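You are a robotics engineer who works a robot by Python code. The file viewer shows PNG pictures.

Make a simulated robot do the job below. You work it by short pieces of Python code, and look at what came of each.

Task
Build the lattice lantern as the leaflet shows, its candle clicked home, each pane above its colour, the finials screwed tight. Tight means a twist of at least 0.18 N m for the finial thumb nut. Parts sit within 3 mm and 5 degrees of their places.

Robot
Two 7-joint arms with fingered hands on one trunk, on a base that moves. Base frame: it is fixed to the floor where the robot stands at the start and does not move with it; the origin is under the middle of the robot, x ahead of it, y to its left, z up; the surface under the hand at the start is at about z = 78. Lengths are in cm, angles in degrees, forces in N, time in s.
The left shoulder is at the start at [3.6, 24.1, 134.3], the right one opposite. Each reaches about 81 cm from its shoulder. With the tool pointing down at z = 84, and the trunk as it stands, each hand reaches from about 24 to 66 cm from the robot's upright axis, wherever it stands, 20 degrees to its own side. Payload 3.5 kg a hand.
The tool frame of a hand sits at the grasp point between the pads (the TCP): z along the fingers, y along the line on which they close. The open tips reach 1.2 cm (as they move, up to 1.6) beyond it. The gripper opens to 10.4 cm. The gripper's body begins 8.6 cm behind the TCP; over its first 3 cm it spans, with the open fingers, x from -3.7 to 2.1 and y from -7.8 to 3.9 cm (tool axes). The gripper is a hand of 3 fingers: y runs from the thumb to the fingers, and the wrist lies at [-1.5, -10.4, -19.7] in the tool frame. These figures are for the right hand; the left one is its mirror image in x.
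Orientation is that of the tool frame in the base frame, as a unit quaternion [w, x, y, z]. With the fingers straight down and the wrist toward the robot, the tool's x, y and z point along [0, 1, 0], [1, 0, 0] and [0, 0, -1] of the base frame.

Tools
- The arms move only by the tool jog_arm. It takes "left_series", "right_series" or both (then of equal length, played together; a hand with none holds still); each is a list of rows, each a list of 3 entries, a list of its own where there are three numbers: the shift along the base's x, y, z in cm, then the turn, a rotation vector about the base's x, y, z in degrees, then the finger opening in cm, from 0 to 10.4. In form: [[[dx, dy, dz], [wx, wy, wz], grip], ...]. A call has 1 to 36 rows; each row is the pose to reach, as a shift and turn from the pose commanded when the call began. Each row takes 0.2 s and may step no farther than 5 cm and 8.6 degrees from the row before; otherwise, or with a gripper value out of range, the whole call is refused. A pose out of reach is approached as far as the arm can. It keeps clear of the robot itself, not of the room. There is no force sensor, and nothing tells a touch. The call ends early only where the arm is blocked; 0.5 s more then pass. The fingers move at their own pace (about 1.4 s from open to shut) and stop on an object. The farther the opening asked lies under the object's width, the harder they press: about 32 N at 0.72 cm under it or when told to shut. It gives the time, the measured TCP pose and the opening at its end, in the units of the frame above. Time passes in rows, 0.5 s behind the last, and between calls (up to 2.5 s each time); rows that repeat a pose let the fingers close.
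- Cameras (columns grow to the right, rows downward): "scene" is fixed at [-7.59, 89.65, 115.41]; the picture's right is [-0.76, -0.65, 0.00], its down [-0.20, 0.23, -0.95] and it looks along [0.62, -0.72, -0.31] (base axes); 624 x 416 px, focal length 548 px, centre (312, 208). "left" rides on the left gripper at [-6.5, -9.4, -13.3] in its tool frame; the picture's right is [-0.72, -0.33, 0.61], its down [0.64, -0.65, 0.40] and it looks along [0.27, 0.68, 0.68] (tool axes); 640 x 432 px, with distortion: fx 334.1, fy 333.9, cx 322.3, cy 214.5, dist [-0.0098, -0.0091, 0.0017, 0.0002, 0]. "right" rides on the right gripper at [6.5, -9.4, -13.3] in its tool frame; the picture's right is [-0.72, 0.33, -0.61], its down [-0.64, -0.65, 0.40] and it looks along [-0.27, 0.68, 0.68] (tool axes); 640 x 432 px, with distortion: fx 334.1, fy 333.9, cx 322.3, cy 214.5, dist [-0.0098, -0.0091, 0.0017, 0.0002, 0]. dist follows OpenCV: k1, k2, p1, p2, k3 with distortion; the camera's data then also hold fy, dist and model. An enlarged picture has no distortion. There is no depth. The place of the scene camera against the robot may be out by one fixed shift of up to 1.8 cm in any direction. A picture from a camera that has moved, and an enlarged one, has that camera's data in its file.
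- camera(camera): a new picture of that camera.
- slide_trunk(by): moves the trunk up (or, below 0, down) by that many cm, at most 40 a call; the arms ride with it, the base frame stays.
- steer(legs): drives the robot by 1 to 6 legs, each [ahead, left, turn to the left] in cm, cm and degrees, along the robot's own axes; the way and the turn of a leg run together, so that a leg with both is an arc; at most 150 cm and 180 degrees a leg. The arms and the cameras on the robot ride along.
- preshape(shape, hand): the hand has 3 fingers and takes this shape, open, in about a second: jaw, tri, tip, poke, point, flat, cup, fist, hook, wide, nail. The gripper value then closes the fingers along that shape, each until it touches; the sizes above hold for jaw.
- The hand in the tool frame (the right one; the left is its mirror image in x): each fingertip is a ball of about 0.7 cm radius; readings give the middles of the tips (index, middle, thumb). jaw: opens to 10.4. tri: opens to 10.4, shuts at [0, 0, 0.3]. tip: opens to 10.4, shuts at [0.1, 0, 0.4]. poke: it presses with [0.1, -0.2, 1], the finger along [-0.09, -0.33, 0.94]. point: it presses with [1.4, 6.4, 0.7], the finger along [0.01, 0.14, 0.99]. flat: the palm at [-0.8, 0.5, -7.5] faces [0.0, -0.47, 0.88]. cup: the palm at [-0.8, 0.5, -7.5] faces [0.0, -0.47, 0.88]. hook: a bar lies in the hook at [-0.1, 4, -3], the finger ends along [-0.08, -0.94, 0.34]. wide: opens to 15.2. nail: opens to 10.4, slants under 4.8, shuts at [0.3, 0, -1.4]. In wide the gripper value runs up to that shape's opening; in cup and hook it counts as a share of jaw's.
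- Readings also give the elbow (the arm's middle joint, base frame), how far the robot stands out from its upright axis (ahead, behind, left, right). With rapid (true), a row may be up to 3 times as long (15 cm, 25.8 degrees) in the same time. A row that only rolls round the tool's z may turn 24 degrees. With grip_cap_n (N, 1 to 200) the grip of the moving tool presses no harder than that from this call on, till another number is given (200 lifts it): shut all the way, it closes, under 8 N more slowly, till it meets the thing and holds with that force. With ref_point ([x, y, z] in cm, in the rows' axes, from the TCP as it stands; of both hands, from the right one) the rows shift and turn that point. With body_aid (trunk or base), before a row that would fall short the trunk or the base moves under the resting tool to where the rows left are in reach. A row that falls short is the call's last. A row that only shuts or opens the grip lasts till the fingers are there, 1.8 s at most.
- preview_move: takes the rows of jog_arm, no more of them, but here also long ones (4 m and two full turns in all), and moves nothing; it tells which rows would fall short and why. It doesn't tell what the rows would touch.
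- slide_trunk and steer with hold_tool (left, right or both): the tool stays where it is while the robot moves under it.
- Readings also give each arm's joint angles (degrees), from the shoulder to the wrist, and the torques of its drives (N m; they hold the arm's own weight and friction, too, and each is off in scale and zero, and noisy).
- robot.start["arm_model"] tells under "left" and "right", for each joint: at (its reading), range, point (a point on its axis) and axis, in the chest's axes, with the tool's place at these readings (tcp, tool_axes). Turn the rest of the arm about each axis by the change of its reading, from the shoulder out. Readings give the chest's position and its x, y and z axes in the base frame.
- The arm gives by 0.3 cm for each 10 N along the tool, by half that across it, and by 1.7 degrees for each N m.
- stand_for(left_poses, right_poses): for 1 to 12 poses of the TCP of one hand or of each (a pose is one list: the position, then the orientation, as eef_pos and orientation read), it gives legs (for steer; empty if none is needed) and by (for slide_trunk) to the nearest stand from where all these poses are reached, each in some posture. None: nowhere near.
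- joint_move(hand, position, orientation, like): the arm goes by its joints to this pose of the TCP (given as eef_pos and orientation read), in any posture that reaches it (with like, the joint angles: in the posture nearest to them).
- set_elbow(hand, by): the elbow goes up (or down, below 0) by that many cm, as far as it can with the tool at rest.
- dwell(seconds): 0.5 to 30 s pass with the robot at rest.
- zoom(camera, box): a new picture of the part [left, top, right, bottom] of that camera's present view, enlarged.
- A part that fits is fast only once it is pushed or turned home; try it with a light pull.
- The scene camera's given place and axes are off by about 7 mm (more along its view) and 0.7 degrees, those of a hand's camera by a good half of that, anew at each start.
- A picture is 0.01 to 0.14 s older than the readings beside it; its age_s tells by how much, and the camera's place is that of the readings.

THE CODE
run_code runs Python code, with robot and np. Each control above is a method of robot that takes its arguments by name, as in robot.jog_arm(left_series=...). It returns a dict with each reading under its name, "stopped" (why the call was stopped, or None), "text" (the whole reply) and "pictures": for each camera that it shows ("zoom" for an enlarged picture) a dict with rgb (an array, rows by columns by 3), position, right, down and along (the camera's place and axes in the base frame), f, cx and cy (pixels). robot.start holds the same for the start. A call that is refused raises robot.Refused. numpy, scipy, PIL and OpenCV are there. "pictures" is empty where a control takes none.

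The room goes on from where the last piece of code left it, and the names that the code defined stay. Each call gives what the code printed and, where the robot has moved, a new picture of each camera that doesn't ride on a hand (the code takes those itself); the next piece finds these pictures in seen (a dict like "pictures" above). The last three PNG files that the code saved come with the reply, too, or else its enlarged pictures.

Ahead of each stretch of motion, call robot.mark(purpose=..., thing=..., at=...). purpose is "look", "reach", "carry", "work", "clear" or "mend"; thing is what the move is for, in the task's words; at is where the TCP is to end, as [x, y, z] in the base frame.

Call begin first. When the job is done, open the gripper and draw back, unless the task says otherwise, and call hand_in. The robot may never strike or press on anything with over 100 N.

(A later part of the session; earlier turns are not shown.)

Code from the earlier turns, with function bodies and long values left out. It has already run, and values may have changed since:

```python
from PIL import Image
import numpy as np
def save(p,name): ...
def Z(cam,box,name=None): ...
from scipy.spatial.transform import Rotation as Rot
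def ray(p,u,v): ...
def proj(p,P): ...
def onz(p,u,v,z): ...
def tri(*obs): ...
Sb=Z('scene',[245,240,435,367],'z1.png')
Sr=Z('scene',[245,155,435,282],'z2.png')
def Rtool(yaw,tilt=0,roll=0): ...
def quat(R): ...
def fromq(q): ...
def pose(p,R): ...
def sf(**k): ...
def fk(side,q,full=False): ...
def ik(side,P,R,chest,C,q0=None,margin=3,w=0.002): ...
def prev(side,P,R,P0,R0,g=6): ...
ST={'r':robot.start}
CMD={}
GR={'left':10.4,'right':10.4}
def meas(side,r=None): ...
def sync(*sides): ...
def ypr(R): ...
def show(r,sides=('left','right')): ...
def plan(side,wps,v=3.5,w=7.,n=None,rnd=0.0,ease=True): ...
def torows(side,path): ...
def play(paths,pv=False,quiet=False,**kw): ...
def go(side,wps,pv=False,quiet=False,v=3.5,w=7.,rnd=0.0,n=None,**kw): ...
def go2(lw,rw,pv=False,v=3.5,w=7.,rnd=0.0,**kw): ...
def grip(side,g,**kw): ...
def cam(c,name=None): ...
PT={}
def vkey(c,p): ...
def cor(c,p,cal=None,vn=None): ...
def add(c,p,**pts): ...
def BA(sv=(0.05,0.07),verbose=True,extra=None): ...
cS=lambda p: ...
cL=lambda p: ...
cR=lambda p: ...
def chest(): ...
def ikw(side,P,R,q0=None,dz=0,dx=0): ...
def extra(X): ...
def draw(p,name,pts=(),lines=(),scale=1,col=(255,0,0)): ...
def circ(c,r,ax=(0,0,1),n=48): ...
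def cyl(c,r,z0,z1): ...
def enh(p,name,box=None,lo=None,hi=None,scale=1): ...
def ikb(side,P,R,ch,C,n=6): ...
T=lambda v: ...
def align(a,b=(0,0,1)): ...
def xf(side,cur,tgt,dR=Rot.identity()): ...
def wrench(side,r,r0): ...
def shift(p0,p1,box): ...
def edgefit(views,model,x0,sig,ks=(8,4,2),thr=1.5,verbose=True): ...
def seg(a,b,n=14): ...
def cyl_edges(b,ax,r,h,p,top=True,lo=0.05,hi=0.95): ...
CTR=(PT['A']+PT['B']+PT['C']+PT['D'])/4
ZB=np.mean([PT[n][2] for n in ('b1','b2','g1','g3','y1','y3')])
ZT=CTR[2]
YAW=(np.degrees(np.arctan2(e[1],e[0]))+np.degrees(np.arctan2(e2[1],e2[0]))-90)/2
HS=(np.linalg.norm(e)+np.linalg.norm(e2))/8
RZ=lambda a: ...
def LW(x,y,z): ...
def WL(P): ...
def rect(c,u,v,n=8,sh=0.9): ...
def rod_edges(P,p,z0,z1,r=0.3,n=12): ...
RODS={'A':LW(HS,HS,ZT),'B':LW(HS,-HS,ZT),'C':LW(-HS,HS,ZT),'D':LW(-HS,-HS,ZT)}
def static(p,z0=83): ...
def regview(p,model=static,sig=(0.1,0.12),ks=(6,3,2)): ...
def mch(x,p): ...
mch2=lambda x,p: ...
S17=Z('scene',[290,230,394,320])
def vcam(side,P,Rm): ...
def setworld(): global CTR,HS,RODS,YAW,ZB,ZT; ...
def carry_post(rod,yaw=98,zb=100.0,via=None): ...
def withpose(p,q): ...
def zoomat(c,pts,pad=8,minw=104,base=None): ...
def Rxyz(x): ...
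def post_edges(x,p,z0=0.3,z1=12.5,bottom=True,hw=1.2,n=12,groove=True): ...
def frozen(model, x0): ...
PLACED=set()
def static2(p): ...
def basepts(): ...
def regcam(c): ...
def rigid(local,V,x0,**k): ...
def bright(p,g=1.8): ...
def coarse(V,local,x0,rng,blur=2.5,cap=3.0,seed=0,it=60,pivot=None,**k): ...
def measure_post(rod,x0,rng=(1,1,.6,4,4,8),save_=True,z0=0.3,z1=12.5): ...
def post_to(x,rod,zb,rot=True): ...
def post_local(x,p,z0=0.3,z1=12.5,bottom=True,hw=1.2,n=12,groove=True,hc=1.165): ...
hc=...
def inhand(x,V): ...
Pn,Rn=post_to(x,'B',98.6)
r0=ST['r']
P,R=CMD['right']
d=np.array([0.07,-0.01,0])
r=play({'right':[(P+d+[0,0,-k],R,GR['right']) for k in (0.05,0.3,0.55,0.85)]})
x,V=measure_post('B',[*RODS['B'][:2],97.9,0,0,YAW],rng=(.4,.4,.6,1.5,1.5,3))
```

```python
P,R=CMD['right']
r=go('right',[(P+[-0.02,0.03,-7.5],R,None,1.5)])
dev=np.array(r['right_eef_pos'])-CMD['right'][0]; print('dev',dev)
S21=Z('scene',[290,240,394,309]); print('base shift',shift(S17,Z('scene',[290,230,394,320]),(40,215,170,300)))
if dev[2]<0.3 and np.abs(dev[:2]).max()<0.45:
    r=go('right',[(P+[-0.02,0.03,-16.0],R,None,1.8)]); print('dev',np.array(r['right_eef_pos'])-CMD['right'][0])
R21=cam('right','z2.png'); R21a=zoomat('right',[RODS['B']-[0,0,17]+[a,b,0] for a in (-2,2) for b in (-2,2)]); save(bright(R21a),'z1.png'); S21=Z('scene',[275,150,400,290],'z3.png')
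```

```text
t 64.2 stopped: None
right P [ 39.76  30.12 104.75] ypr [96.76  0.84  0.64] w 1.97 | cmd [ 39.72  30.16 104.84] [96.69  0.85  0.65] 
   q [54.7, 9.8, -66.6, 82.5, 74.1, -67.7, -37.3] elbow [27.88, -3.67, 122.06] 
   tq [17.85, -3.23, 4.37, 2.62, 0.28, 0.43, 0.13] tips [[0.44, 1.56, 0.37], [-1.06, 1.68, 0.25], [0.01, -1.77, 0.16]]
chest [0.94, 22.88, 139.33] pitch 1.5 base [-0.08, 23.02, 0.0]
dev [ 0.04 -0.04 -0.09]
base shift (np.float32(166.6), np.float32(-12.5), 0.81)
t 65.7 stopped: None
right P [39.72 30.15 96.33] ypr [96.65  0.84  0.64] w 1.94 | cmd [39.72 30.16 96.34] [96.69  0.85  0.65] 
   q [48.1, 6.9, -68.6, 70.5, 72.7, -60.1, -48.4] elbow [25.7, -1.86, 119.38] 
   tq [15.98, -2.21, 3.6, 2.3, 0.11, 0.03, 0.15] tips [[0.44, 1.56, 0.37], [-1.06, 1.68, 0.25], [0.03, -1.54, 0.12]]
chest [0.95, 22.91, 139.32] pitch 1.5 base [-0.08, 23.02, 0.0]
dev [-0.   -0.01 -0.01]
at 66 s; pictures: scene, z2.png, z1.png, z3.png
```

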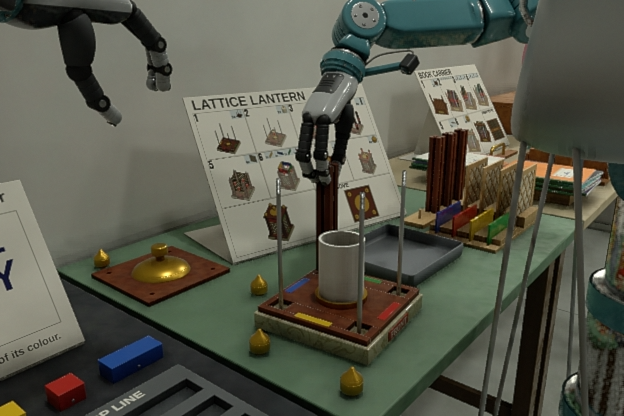

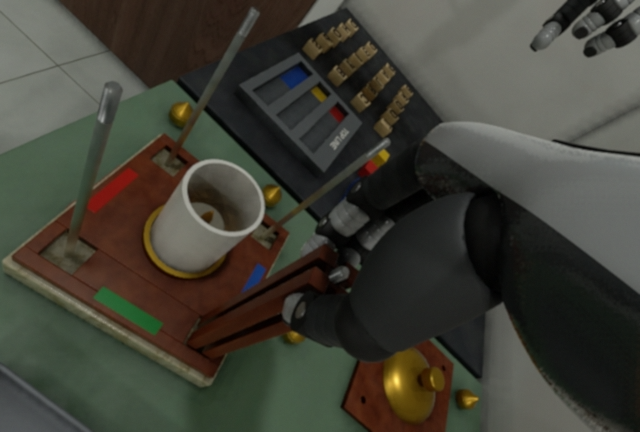

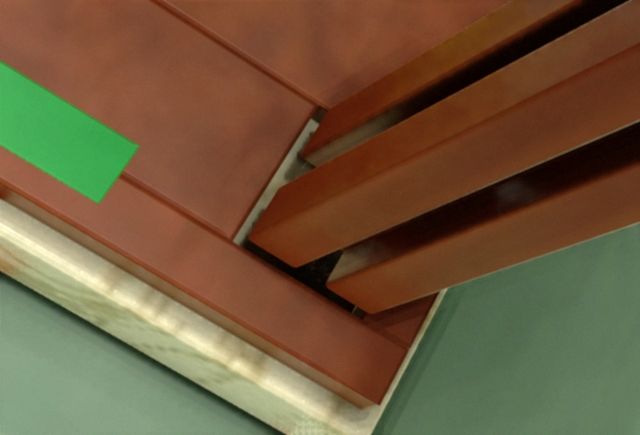

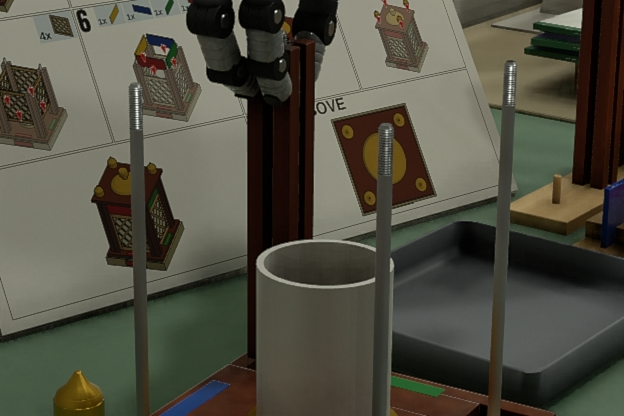

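```python
Sx=zoomat('scene',basepts()); q=regview(Sx,static2,sig=(0.3,0.001))
draw(bright(Sx),'z1.png',lines=static2(Sx),col=(0,255,0),scale=2)
Sy=Z('scene',[290,230,394,320],'z2.png'); save(S17,'z3.png')
```

```text
fit [-0.04  0.08  0.08  0.   -0.    0.  ] n [170] med res 0.27 inl 0.93
at 66 s; pictures: z1.png, z2.png, z3.png
```

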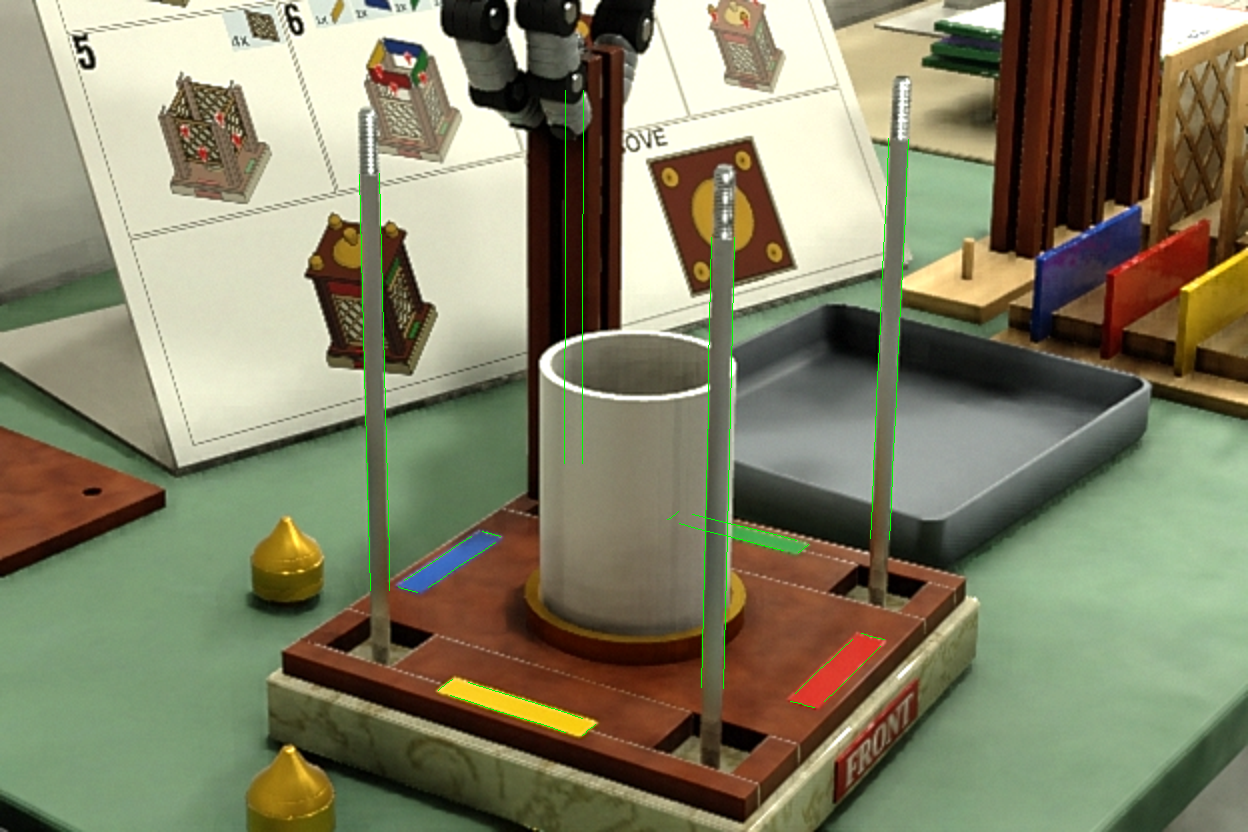

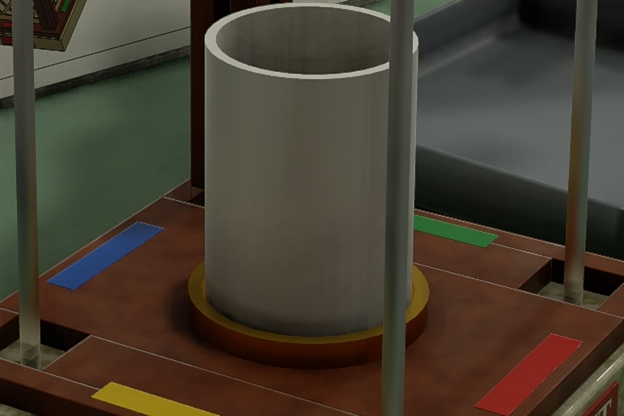

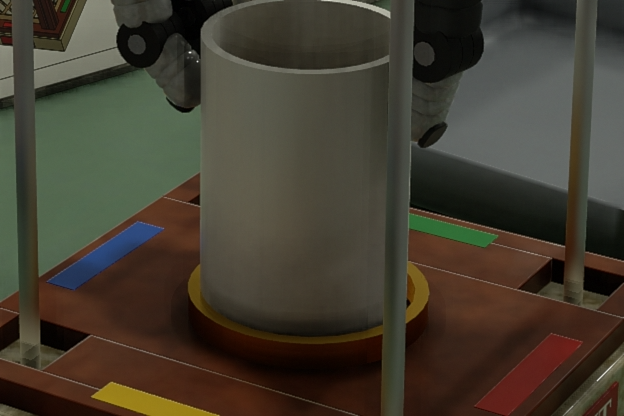

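```python
r0=ST['r']; P,R=CMD['right']
r=go('right',[(P+[0,0,-1.45],R,None,0.5)]); print(wrench('right',r,r0),'dev',np.array(r['right_eef_pos'])-CMD['right'][0])
R22a=zoomat('right',[RODS['B']-[0,0,17]+[a,b,0] for a in (-2,2) for b in (-2,2)]); save(bright(R22a),'z1.png')
L22=zoomat('left',[RODS['B']+[0,0,1],RODS['B']-[0,0,5]]); save(bright(L22),'z2.png')
```

```text
t 66.9 stopped: None
right P [39.78 30.17 95.06] ypr [96.76  0.83  0.52] w 1.94 | cmd [39.72 30.16 94.89] [96.69  0.85  0.65] 
   q [47.3, 6.0, -68.6, 67.6, 73.0, -58.9, -50.9] elbow [25.15, -1.55, 119.22] 
   tq [15.89, -1.88, 3.23, 1.69, -0.09, 0.29, 0.04] tips [[0.44, 1.56, 0.37], [-1.06, 1.68, 0.25], [0.03, -1.54, 0.12]]
chest [0.79, 22.78, 139.35] pitch 1.5 base [-0.08, 23.02, 0.0]
(array([ 2.1,  1.1, -2.6]), array([-0.03,  0.15,  0.18]), array([ 1.5,  0.9, -2.4])) dev [0.06 0.01 0.17]
at 67 s; pictures: scene, z1.png, z2.png
```

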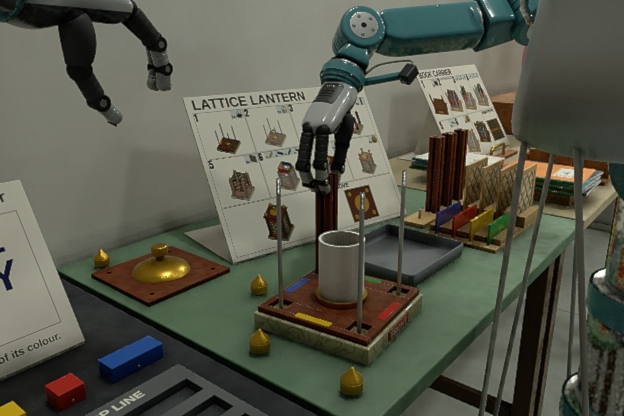

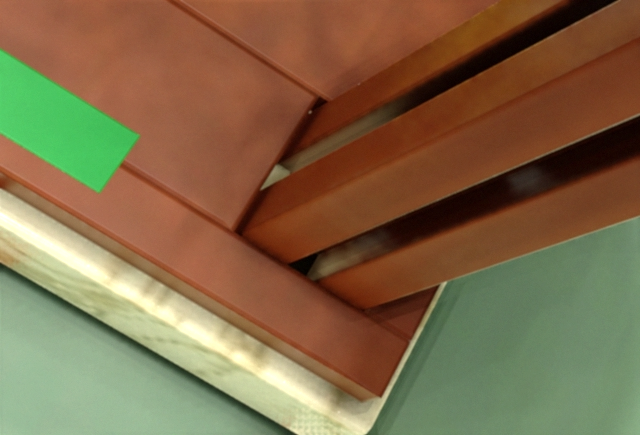

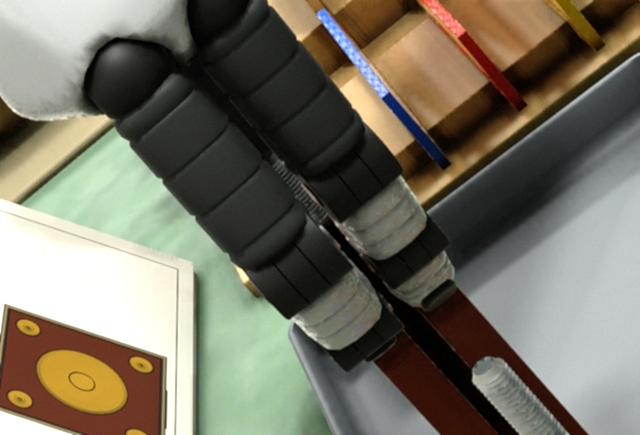

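```python
PLACED.add('B')
def fetch_post(n,off=(-0.08,0.1)):
    P,R=CMD['right']; pp=PT[n]; G_=np.array([pp[0]+off[0],pp[1]+0.25+off[1],93.6]); Rg=Rtool(1.8)
    robot.mark(purpose='clear',thing='post',at=[P[0],P[1],101])
    grip('right',3.8,quiet=True)
    robot.mark(purpose='reach',thing='post',at=G_.tolist())
    wps=[(P+[0,0,6.5],R,4.2,2.5),([P[0]+1.5,P[1]-9,104],Rtool(80),4.2,4),(G_+[0,3,9],Rtool(6),4.2,4.2),(G_+[0,0,4.5],Rg,4.0,3),(G_,Rg,3.8,1.8)]
    r=go('right',wps,pv=True,rnd=0.8,w=8)
    if 'every row' not in r['text']: return
    r=go('right',wps,rnd=0.8,w=8)
    P,R=meas('right'); print('post in tool',R.inv().apply(pp-P))
    p=cR(Z('right',[200,170,420,380])); draw(bright(p),'z1.png',lines=[pp+RZ(2).apply(np.array([[1,1,0],[1,-1,0],[-1,-1,0],[-1,1,0],[1,1,0]])*1.2)],col=(0,255,0))
fetch_post('p2')
S22=zoomat('scene',[RODS['B']+[0,0,1],RODS['B']-[0,0,5]]); draw(bright(S22),'z2.png',lines=[np.array([*RODS['B'][:2],96.5])+RZ(YAW).apply(np.array([[1,1,0],[1,-1,0],[-1,-1,0],[-1,1,0],[1,1,0]])*1.2)],col=(0,255,0))
```

```text
20 rows; every row is in reach
right fingertips at the last pose, as now bent (base frame): [[48.1, -11.1, 93.2], [48.1, -12.8, 93.2], [42.9, -11.9, 93.3]]
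t 72.8 stopped: None
right P [ 45.41 -11.65  93.71] ypr [2.11 0.01 0.32] w 3.93 | cmd [ 45.46 -11.76  93.6 ] [ 1.8 -0.   0. ] 
   q [19.3, 54.6, -42.7, 96.1, 30.4, -44.4, 39.3] elbow [10.62, -24.8, 121.83] 
   tq [10.53, 5.58, 4.68, 1.93, -0.21, 0.76, 0.19] tips [[0.51, 2.64, 0.41], [-1.12, 2.59, 0.37], [-0.03, -2.71, 0.25]]
chest [1.01, 22.79, 139.19] pitch 1.5 base [-0.08, 23.02, 0.0]
post in tool [-0.45  0.11 -1.3 ]
at 73 s; pictures: scene, z1.png, z2.png
```

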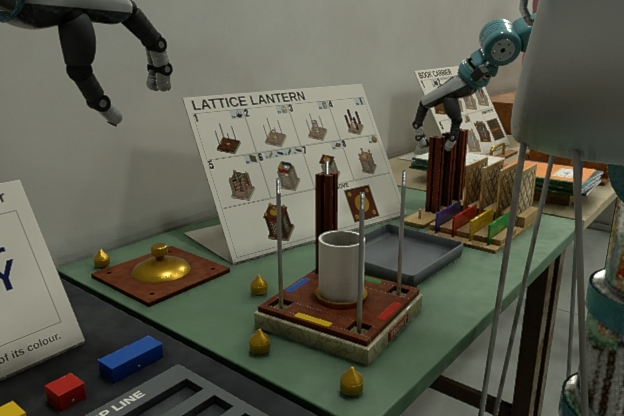

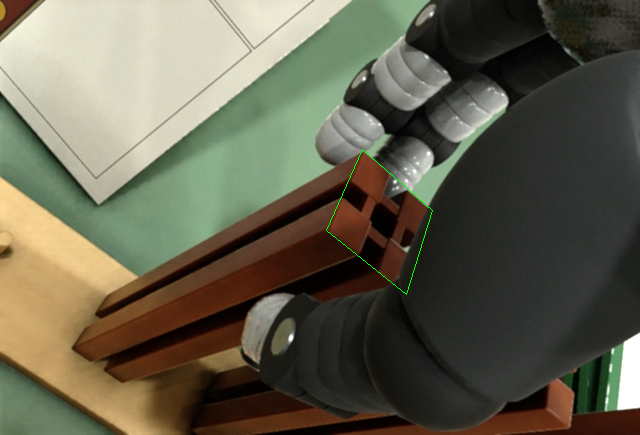

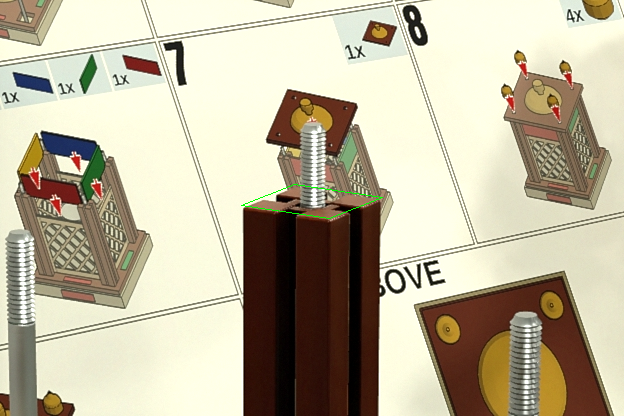

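```python
def close_post(n):
    P,R=meas('right'); d=PT[n]-(P+R.apply([-0.25,0,0])); d[2]=0
    Pc,Rc=CMD['right']
    rows=[(Pc+d,Rc,3.2),(Pc+d,Rc,1.4)] if np.linalg.norm(d)>0.08 else []
    r=play({'right':rows+[(Pc+(d if rows else 0),Rc,1.4)]*1})
    if abs(r['right_width']-2.05)>0.25: r=grip('right',1.4)
    return r
r=close_post('p2')
if 1.8<r['right_width']<2.4:
    r=carry_post('A',zb=99.6)
    P,R=meas('right')
    x,V=measure_post('A',[*(P+R.apply([-0.25,0,14.55])),0,0,YAW]); print('off',x[:3]-RODS['A'],'in hand',inhand(x,V))
```

```text
t 74.5 stopped: None
right P [ 45.65 -11.88  93.63] ypr [2.11 0.01 0.32] w 1.84 | cmd [ 45.58 -11.96  93.6 ] [ 1.8 -0.   0. ] 
   q [19.6, 54.7, -42.7, 95.6, 31.0, -44.3, 38.8] elbow [10.78, -24.85, 121.91] 
   tq [11.61, 5.9, 4.7, 2.04, -0.09, 0.73, 0.06] tips [[0.62, 1.51, 0.32], [-1.08, 1.43, 0.31], [0.06, -1.36, 0.11]]
chest [1.0, 22.79, 139.19] pitch 1.5 base [-0.08, 23.02, 0.0]
20 rows; every row is in reach
right fingertips at the last pose, as now bent (base frame): [[37.3, 42.9, 113.9], [39.0, 43.0, 113.9], [38.3, 40.1, 114.0]]
t 79.0 stopped: None
right P [ 38.05  41.52 114.34] ypr [98.02  0.01  0.11] w 1.79 | cmd [ 38.11  41.54 114.2 ] [97.86 -0.    0.  ] 
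   q [70.4, -8.1, -72.5, 71.0, 79.1, -67.8, -26.4] elbow [30.69, 5.76, 129.73] 
   tq [17.4, -3.8, 5.15, 1.64, 0.22, 0.81, 0.08] tips [[0.66, 1.39, 0.3], [-1.09, 1.43, 0.26], [0.14, -1.42, 0.18]]
chest [0.92, 22.79, 139.63] pitch 1.5 base [-0.08, 23.02, 0.0]
fit [-0.    0.08  0.18  0.02 -0.02  0.  ] n [98] med res 0.26 inl 0.95
fit [ 0.02  0.01  0.16 -0.12 -0.05 -0.  ] n [163] med res 0.27 inl 0.93
coarse [38.   41.67 99.74  2.08  0.49  2.37] 0.87
fit [38.   41.67 99.71  1.95  0.44  2.43] n [36, 50, 19, 75, 38, 73] med res 0.47 inl 0.8
off [-0.35  0.1   1.41] in hand (array([ 0.36, -0.36, 14.03]), array([-0.03,  1.83]))
at 79 s; pictures: scene, z1.png, z2.png, z3.png
```

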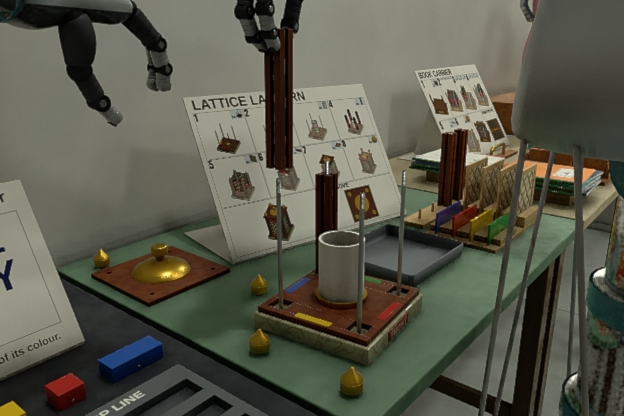

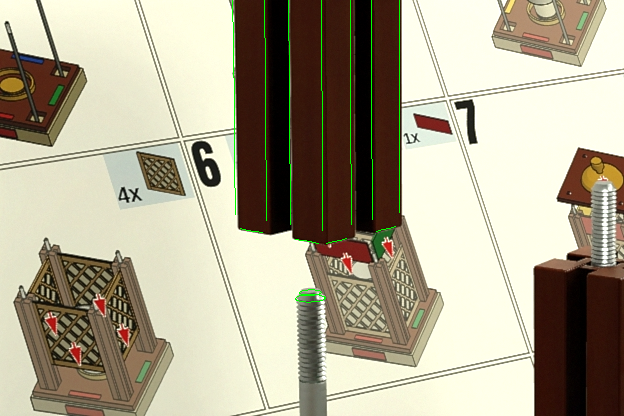

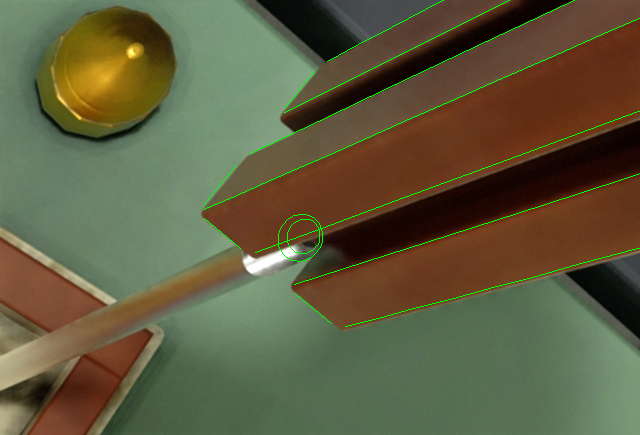

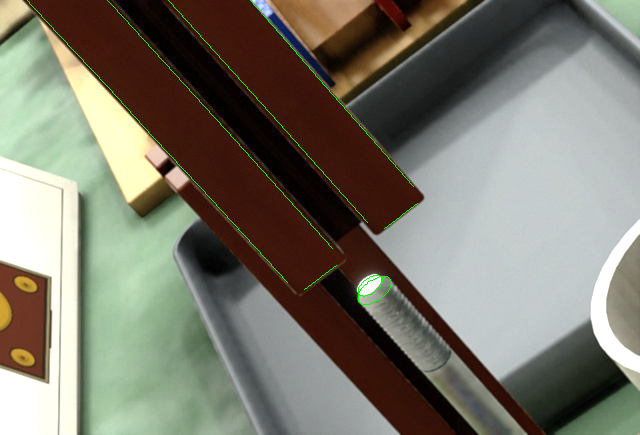

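```python
def align_post(x,rod,n=3):
    for i in range(n):
        xx=np.array(x)
        if i>0: xx[5]=YAW+0.6*(xx[5]-YAW)
        Pn,Rn=post_to(xx,rod,98.62)
        r=go('right',[(Pn,Rn,None,0.7)],w=4,quiet=True)
        x,V=measure_post(rod,[*RODS[rod][:2],98.62,0,0,YAW],rng=(.5,.5,.35,1.5,1.5,3)); off=x[:3]-RODS[rod]
        print('>> off',off,'tilt',x[3:5],'yaw',round(x[5]-YAW,2),'in hand',inhand(x,V))
        if np.linalg.norm(off[:2])<0.16 and np.linalg.norm(x[3:5])<0.6: break
    return x,V
x,V=align_post(x,'A')
P,R=CMD['right']; print(ypr(R)); go('right',[(P-[0,0,18.2],R)],pv=True)
```

```text
fit [ 0.05  0.03  0.05  0.   -0.   -0.01] n [108] med res 0.29 inl 0.95
fit [-0.04  0.03 -0.05 -0.01  0.01  0.01] n [163] med res 0.27 inl 0.96
coarse [38.28 41.57 98.63  0.28  0.1   8.31] 0.88
fit [38.28 41.56 98.58  0.12  0.08  7.97] n [33, 52, 25, 76, 42, 73] med res 0.49 inl 0.8
>> off [-0.08 -0.01  0.28] tilt [0.12 0.08] yaw -0.19 in hand (array([ 0.36, -0.34, 14.04]), array([-0.04,  1.89]))
[103.58  -1.99  -0.17]
7 rows; every row is in reach
right fingertips at the last pose, as now bent (base frame): [[37.5, 43.1, 94.6], [39.1, 43.4, 94.6], [38.6, 40.5, 94.8]]
at 80 s; pictures: scene, z1.png, z2.png, z3.png
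```

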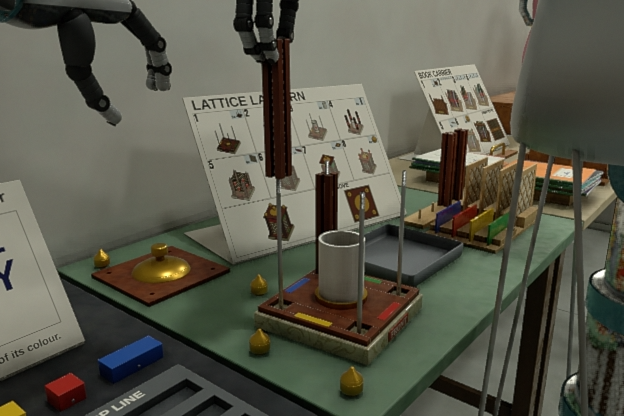

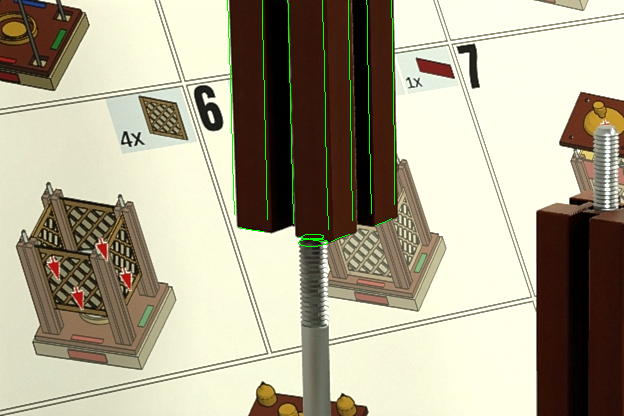

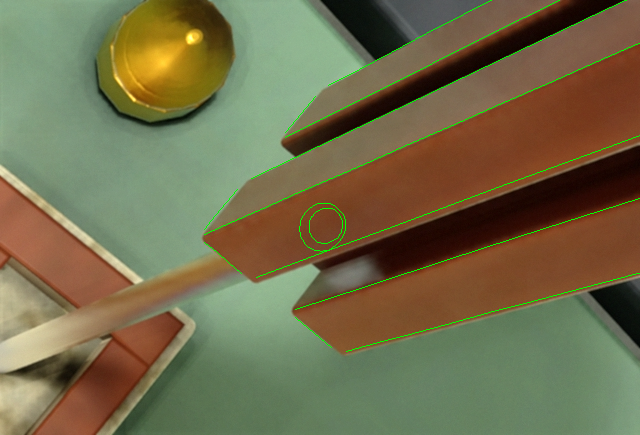

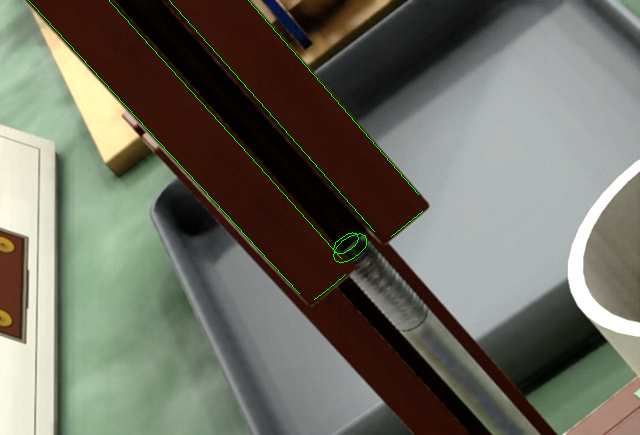

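```python
def enter_post(x,rod):
    r0=ST['r']; P,R=CMD['right']; d=0.9*(RODS[rod]-x[:3]); d[2]=0; dz=x[2]-(ZT-0.55)
    r=play({'right':[(P+d+[0,0,-k*dz],R,GR['right']) for k in (0.06,0.35,0.65,1)]},quiet=True)
    F=wrench('right',r,r0)[2]; print('F',F)
    x,V=measure_post(rod,[*RODS[rod][:2],97.9,0,0,YAW],rng=(.5,.5,.6,2,2,3)); off=x[:3]-RODS[rod]; print('>> off',off,'tilt',x[3:5],'yaw',round(x[5]-YAW,2))
    return x,V,(off[2]<-0.3 and np.linalg.norm(off[:2])<0.12 and F[2]>-4)
def slide_post(x,rod):
    Pn,Rn=post_to(x,rod,81.85,rot=False); P,R=CMD['right']
    top=Rxyz(x).apply([0,0,14.5]); Pn[:2]-=0.7*top[:2]
    r=go('right',[([Pn[0],Pn[1],P[2]-1.5],Rn,None,1.0),(Pn,Rn,None,1.8)],quiet=True); dev=np.array(r['right_eef_pos'])-CMD['right'][0]; print('dev',dev,r['stopped'])
    bR,wR=regcam('right'); b=np.array([*RODS[rod][:2],81.85]); near=[b+[a,c,h] for a in (-2,2) for c in (-2,2) for h in (-0.6,2)]
    V=[withpose(zoomat('right',near,base=bR),wR),zoomat('scene',[b,b+[0,0,14]])]
    x0=np.array([*b,0,0,YAW]); xx=coarse(V,post_local,x0,(.1,.1,.4,.4,.4,7),it=30); m=rigid(post_local,V,xx); xx=edgefit(V,m,xx,[.1,.1,.5,.5,.5,3],ks=(3,2),thr=1.0)
    so=np.array([*RODS[rod][:2],ZB])+RZ(YAW).apply(np.array([[1,1,0],[1,-1,0],[-1,-1,0],[-1,1,0],[1,1,0]])*1.25)
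    draw(bright(V[0]),'z1.png',lines=m(xx,V[0])+[so],col=(0,255,0)); save(bright(V[1]),'z2.png')
    print('>> foot',xx[:3]-RODS[rod],'z',xx[2],'yaw',xx[5]-YAW); return xx
x,V,ok=enter_post(x,'A')
if ok: x=slide_post(x,'A')
```

```text
F [ 0.9 -1.5  0.5]
fit [ 0.    0.11  0.11  0.02  0.07 -0.01] n [107] med res 0.31 inl 0.94
fit [-0.02  0.03 -0.04 -0.    0.01 -0.  ] n [156] med res 0.26 inl 0.96
coarse [38.41 41.67 97.79  0.13  0.19  8.19] 0.88
fit [38.42 41.67 97.73  0.06  0.14  7.81] n [36, 52, 25, 76, 43, 72] med res 0.45 inl 0.81
>> off [ 0.06  0.1  -0.56] tilt [0.06 0.14] yaw -0.35
dev [-0.08 -0.07 -0.06] None
fit [-0.03  0.03  0.08 -0.09  0.    0.02] n [94] med res 0.49 inl 0.8
coarse [38.42 41.51 81.79  0.21 -0.07  7.32] 0.83
fit [38.41 41.52 81.72  0.12 -0.04  7.42] n [64, 75] med res 0.48 inl 0.83
>> foot [  0.05  -0.06 -16.58] z 81.7205106367813 yaw -0.7339238555729146
at 83 s; pictures: scene, z3.png, z1.png, z2.png
```

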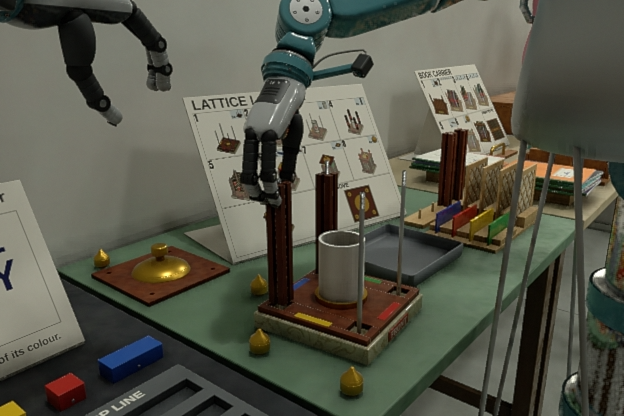

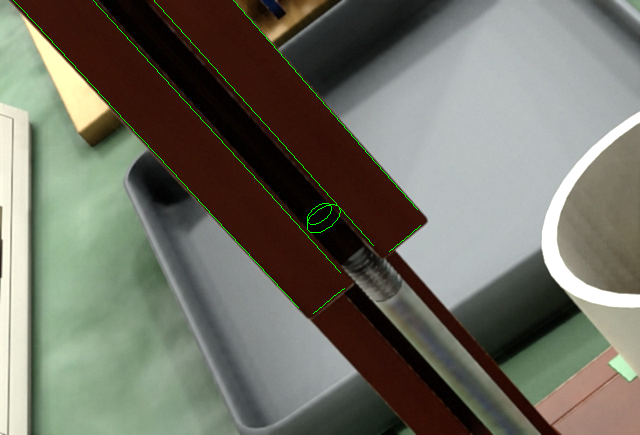

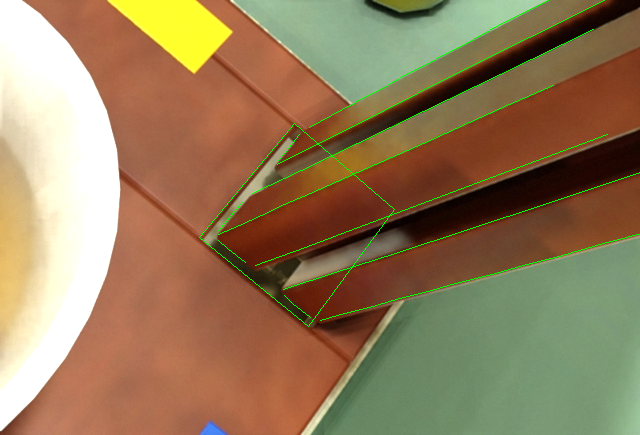

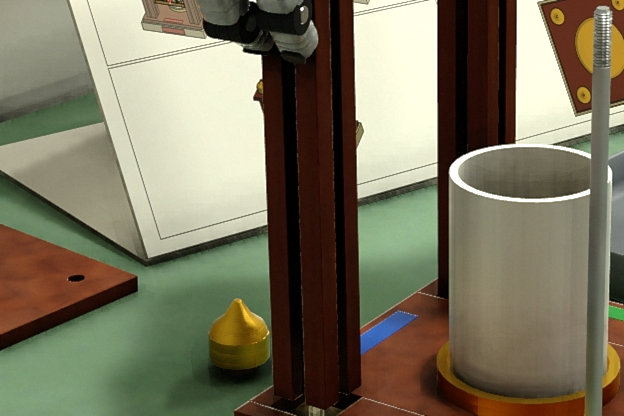

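```python
def seat_post(x,rod):
    r0=ST['r']; P,R=CMD['right']; d=0.8*(RODS[rod]-x[:3]); d[2]=0; Rn=RZ(0.7*(YAW-x[5]))*R; dz=x[2]-80.35
    r=play({'right':[(P+d+[0,0,-k*dz],Rn,GR['right']) for k in (0.15,0.45,0.75,1)]},quiet=True)
    print('F',wrench('right',r,r0)[2],'dev',np.array(r['right_eef_pos'])-CMD['right'][0],'sank',r0['right_eef_pos'][2]-r['right_eef_pos'][2],'of',dz)
    b=np.array([*RODS[rod][:2],81.3]); near=[b+[a,c,h] for a in (-2,2) for c in (-2,2) for h in (-0.6,2)]
    save(bright(zoomat('right',near)),'z1.png')
    S_=zoomat('scene',[RODS[rod]+[0,0,1],RODS[rod]-[0,0,5]]); draw(bright(S_),'z2.png',lines=[np.array([*RODS[rod][:2],96.45])+RZ(YAW).apply(np.array([[1,1,0],[1,-1,0],[-1,-1,0],[-1,1,0],[1,1,0]])*1.2)],col=(0,255,0))
seat_post(x,'A')
```

```text
F [-0.4  2.2 -1.4] dev [-0.09 -0.01 -0.02] sank 1.3400000000000034 of 1.3705106367813045
at 85 s; pictures: scene, z1.png, z2.png
```

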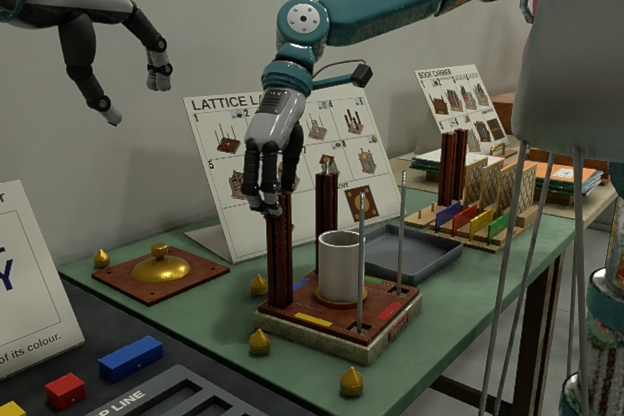

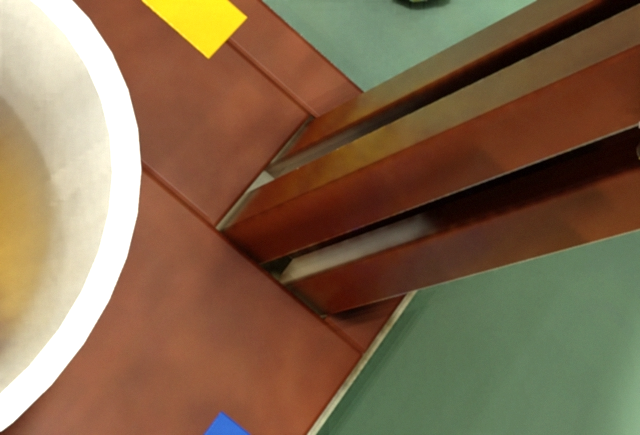

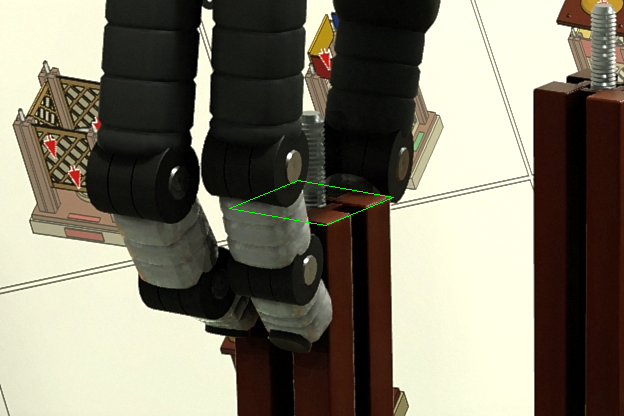

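```python
PLACED.add('A')
fetch_post('p3',off=(0.03,-0.05))
```

```text
23 rows; every row is in reach
right fingertips at the last pose, as now bent (base frame): [[48.3, -17.2, 93.3], [48.5, -18.9, 93.2], [42.7, -18.0, 93.3]]
t 91.3 stopped: None
right P [ 45.75 -17.89  93.67] ypr [1.86 0.08 0.08] w 3.82 | cmd [ 45.83 -17.79  93.6 ] [ 1.8 -0.   0. ] 
   q [49.0, 66.3, -85.0, 88.9, 36.0, -26.4, 53.7] elbow [14.05, -27.75, 129.37] 
   tq [11.24, 5.58, 4.88, 0.8, -0.17, 0.37, 0.12] tips [[0.62, 2.62, 0.51], [-1.15, 2.73, 0.35], [0.06, -2.78, 0.34]]
chest [0.9, 22.78, 139.3] pitch 1.5 base [-0.08, 23.02, 0.0]
post in tool [-0.1   0.04 -1.29]
at 91 s; pictures: scene, z1.png
```

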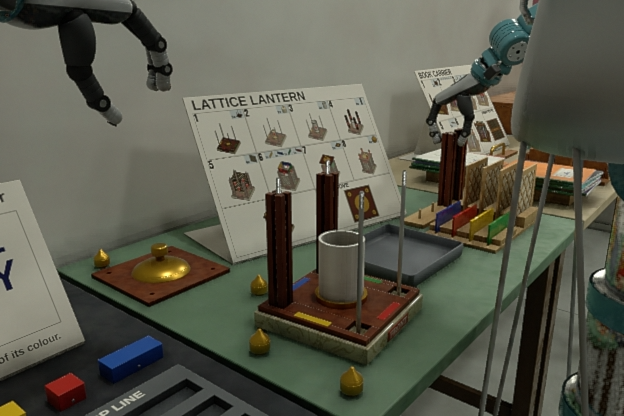

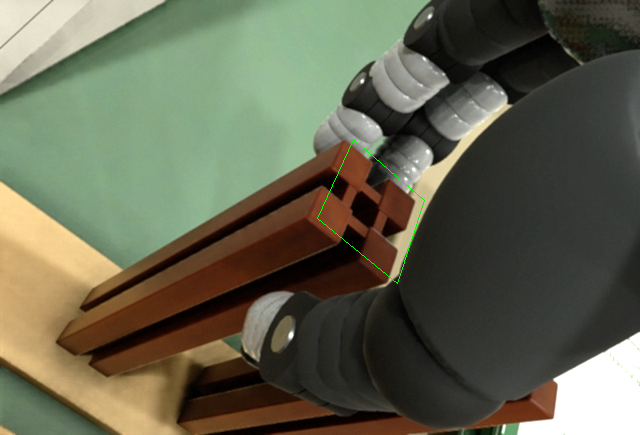

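```python
p=cR(Z('right',[200,170,420,380])); PT['p3']=onz(p,365,208,PT['p3'][2]); print(PT['p3'])
r=close_post('p3')
if 1.7<r['right_width']<2.4:
    P,R=CMD['right']
    r=carry_post('C',zb=99.6,via=[([42,2,112],Rtool(35),None,4.2)])
    P,R=meas('right')
    x,V=measure_post('C',[*(P+R.apply([-0.25,0,14.55])),0,0,YAW],rng=(1,1,.6,4,4,12)); print('off',x[:3]-RODS['C'],'in hand',inhand(x,V))
```

```text
[ 45.62 -17.75  94.96]
t 92.9 stopped: None
right P [ 45.66 -17.44  93.56] ypr [1.86 0.08 0.08] w 2.17 | cmd [ 45.69 -17.39  93.6 ] [ 1.8 -0.   0. ] 
   q [48.6, 66.1, -84.6, 89.5, 35.1, -27.0, 54.5] elbow [14.17, -28.07, 129.28] 
   tq [12.17, 5.24, 4.87, 1.0, -0.12, 0.51, 0.1] tips [[0.59, 1.58, 0.3], [-1.1, 1.76, 0.27], [0.06, -1.79, 0.21]]
chest [0.91, 22.78, 139.3] pitch 1.5 base [-0.08, 23.02, 0.0]
22 rows; every row is in reach
right fingertips at the last pose, as now bent (base frame): [[25.9, 41.3, 113.9], [27.6, 41.7, 113.9], [26.9, 38.1, 114.0]]
t 98.5 stopped: None
right P [ 26.54  39.77 114.32] ypr [97.91 -0.1   0.24] w 2.17 | cmd [ 26.66  39.9  114.2 ] [97.86 -0.    0.  ] 
   q [76.5, -0.6, -86.6, 101.5, 74.1, -59.5, 3.4] elbow [32.01, 1.75, 131.99] 
   tq [16.14, -3.32, 5.74, 1.08, 0.04, 0.83, 0.16] tips [[0.49, 1.52, 0.47], [-1.1, 1.76, 0.27], [-0.09, -1.71, 0.22]]
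chest [0.9, 22.77, 139.33] pitch 1.5 base [-0.08, 23.02, 0.0]
fit [-0.23  0.12  0.01 -0.01 -0.12 -0.28] n [80] med res 0.23 inl 0.98
fit [ 0.57 -0.02  0.02 -0.17 -0.05 -0.55] n [141] med res 0.32 inl 0.94
coarse [27.04 39.66 99.88 -0.87 -0.81  9.36] 0.91
fit [27.02 39.65 99.89 -1.06 -0.62  8.56] n [35, 47, 36, 75, 69, 70] med res 0.49 inl 0.89
off [ 0.12 -0.28  1.59] in hand (array([-0.23, -0.79, 13.91]), array([-0.95, -1.13]))
at 99 s; pictures: scene, z1.png, z2.png, z3.png
```

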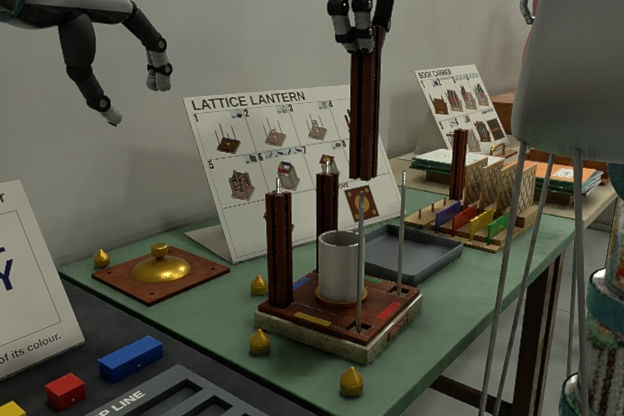

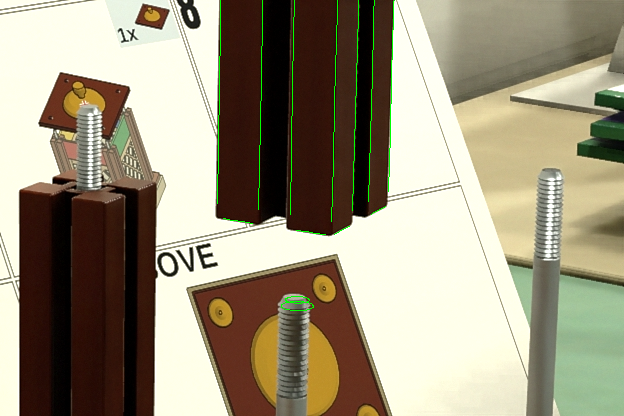

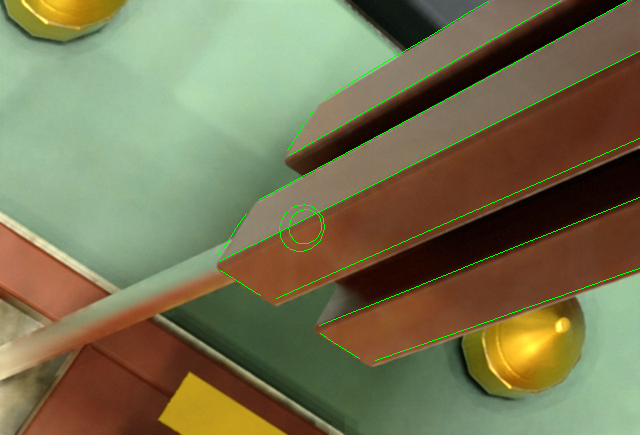

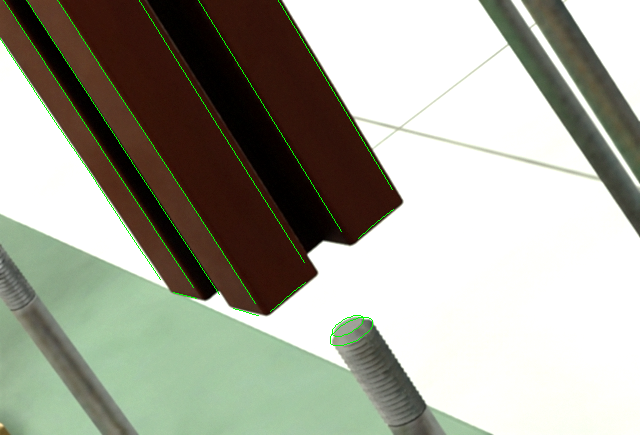

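```python
def basefit(views,sig=(0.3,0.3,2.0)):
    c=np.array([CTR[0],CTR[1],0])
    D={id(p):static2(p) for p in views}
    def m(x,p): return [RZ(x[2]).apply(L-c)+c+[x[0],x[1],0] for L in D[id(p)]]
    return edgefit(views,m,np.zeros(3),sig,ks=(6,3,2),thr=2.0),m
print('old'); basefit([Sx]); basefit([cS(Sb),cS(Sr)])
Sx2=zoomat('scene',basepts()); Sb2=cS(Z('scene',[245,240,435,367])); Sr2=cS(Z('scene',[245,155,435,282]))
print('new'); basefit([Sx2]); xb,m=basefit([Sb2,Sr2])
save(Sb2,'z1.png'); 
Image.fromarray(np.clip(np.abs(Sb2['rgb'].astype(int)-Sb['rgb'].astype(int))*3,0,255).astype(np.uint8)).save('z2.png')
```

```text
old
fit [ 0.04 -0.03 -0.02] n [144] med res 0.29 inl 0.98
fit [ 0.02 -0.02 -0.03] n [120, 84] med res 0.25 inl 0.93
new
fit [ 0.09 -0.11 -0.66] n [139] med res 0.29 inl 0.99
fit [ 0.07 -0.08 -0.65] n [108, 78] med res 0.46 inl 0.99
at 99 s; pictures: z1.png, z2.png
```

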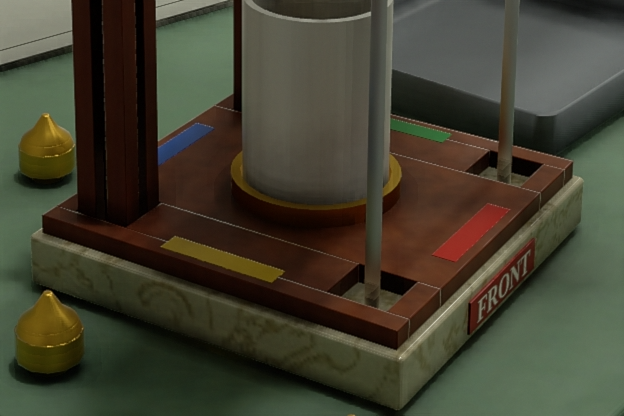

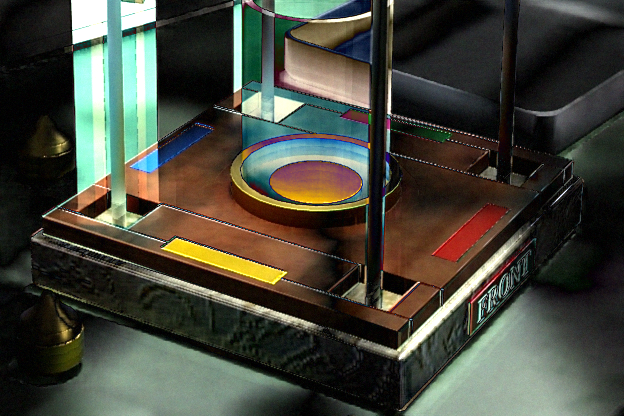

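```python
def setbase(dx,dy,dyaw):
    global CTR,YAW,RODS
    CTR=CTR+[dx,dy,0]; YAW=YAW+dyaw
    RODS={'A':LW(HS,HS,ZT),'B':LW(HS,-HS,ZT),'C':LW(-HS,HS,ZT),'D':LW(-HS,-HS,ZT)}
def update_base():
    xb,m=basefit([cS(Z('scene',[245,240,435,367])),cS(Z('scene',[245,155,435,282]))]); d=xb-[0.02,-0.02,-0.03]
    if np.abs(d[:2]).max()>0.025 or abs(d[2])>0.1: setbase(*d); print('base moved',d,'now',CTR,round(YAW,2))
update_base()
x,V=measure_post('C',x,rng=(.3,.3,.3,1,1,3)); print('off',x[:3]-RODS['C'])
x,V=align_post(x,'C')
```

```text
fit [ 0.07 -0.08 -0.64] n [107, 78] med res 0.48 inl 0.99
base moved [ 0.05 -0.06 -0.61] now [33.5  34.97 98.3 ] 7.55
fit [-0.32  0.12 -0.   -0.06 -0.22  0.13] n [80] med res 0.24 inl 1.0
fit [ 0.17  0.03  0.05 -0.11 -0.03  0.03] n [142] med res 0.31 inl 0.92
coarse [27.13 39.64 99.91 -0.54 -0.8   9.38] 0.89
fit [27.1  39.64 99.86 -0.45 -0.63  8.6 ] n [31, 37, 34, 75, 71, 71] med res 0.51 inl 0.83
off [ 0.09 -0.31  1.56]
fit [-0.17  0.06  0.04 -0.02 -0.03  0.07] n [77] med res 0.25 inl 0.97
fit [ 0.15  0.03  0.05 -0.11 -0.05  0.04] n [141] med res 0.31 inl 0.93
coarse [27.22 39.93 98.76  0.36 -0.43  7.34] 0.88
fit [27.21 39.9  98.77 -0.06 -0.3   6.75] n [32, 49, 26, 76, 70, 72] med res 0.5 inl 0.81
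>> off [ 0.2  -0.04  0.47] tilt [-0.06 -0.3 ] yaw -0.8 in hand (array([-0.22, -0.8 , 13.87]), array([-1.23, -0.8 ]))
fit [-0.19  0.06  0.04 -0.03 -0.24  0.15] n [76] med res 0.26 inl 1.0
fit [ 0.15  0.03  0.04 -0.11 -0.04  0.06] n [141] med res 0.28 inl 0.94
coarse [27.07 39.95 98.52  0.46 -0.37  8.34] 0.88
fit [27.06 39.94 98.49  0.24 -0.17  7.43] n [35, 35, 35, 75, 71, 71] med res 0.51 inl 0.81
>> off [ 0.05 -0.    0.19] tilt [ 0.24 -0.17] yaw -0.12 in hand (array([-0.18, -0.79, 13.92]), array([-1.19, -0.5 ]))
at 100 s; pictures: scene, z1.png, z2.png, z3.png
```

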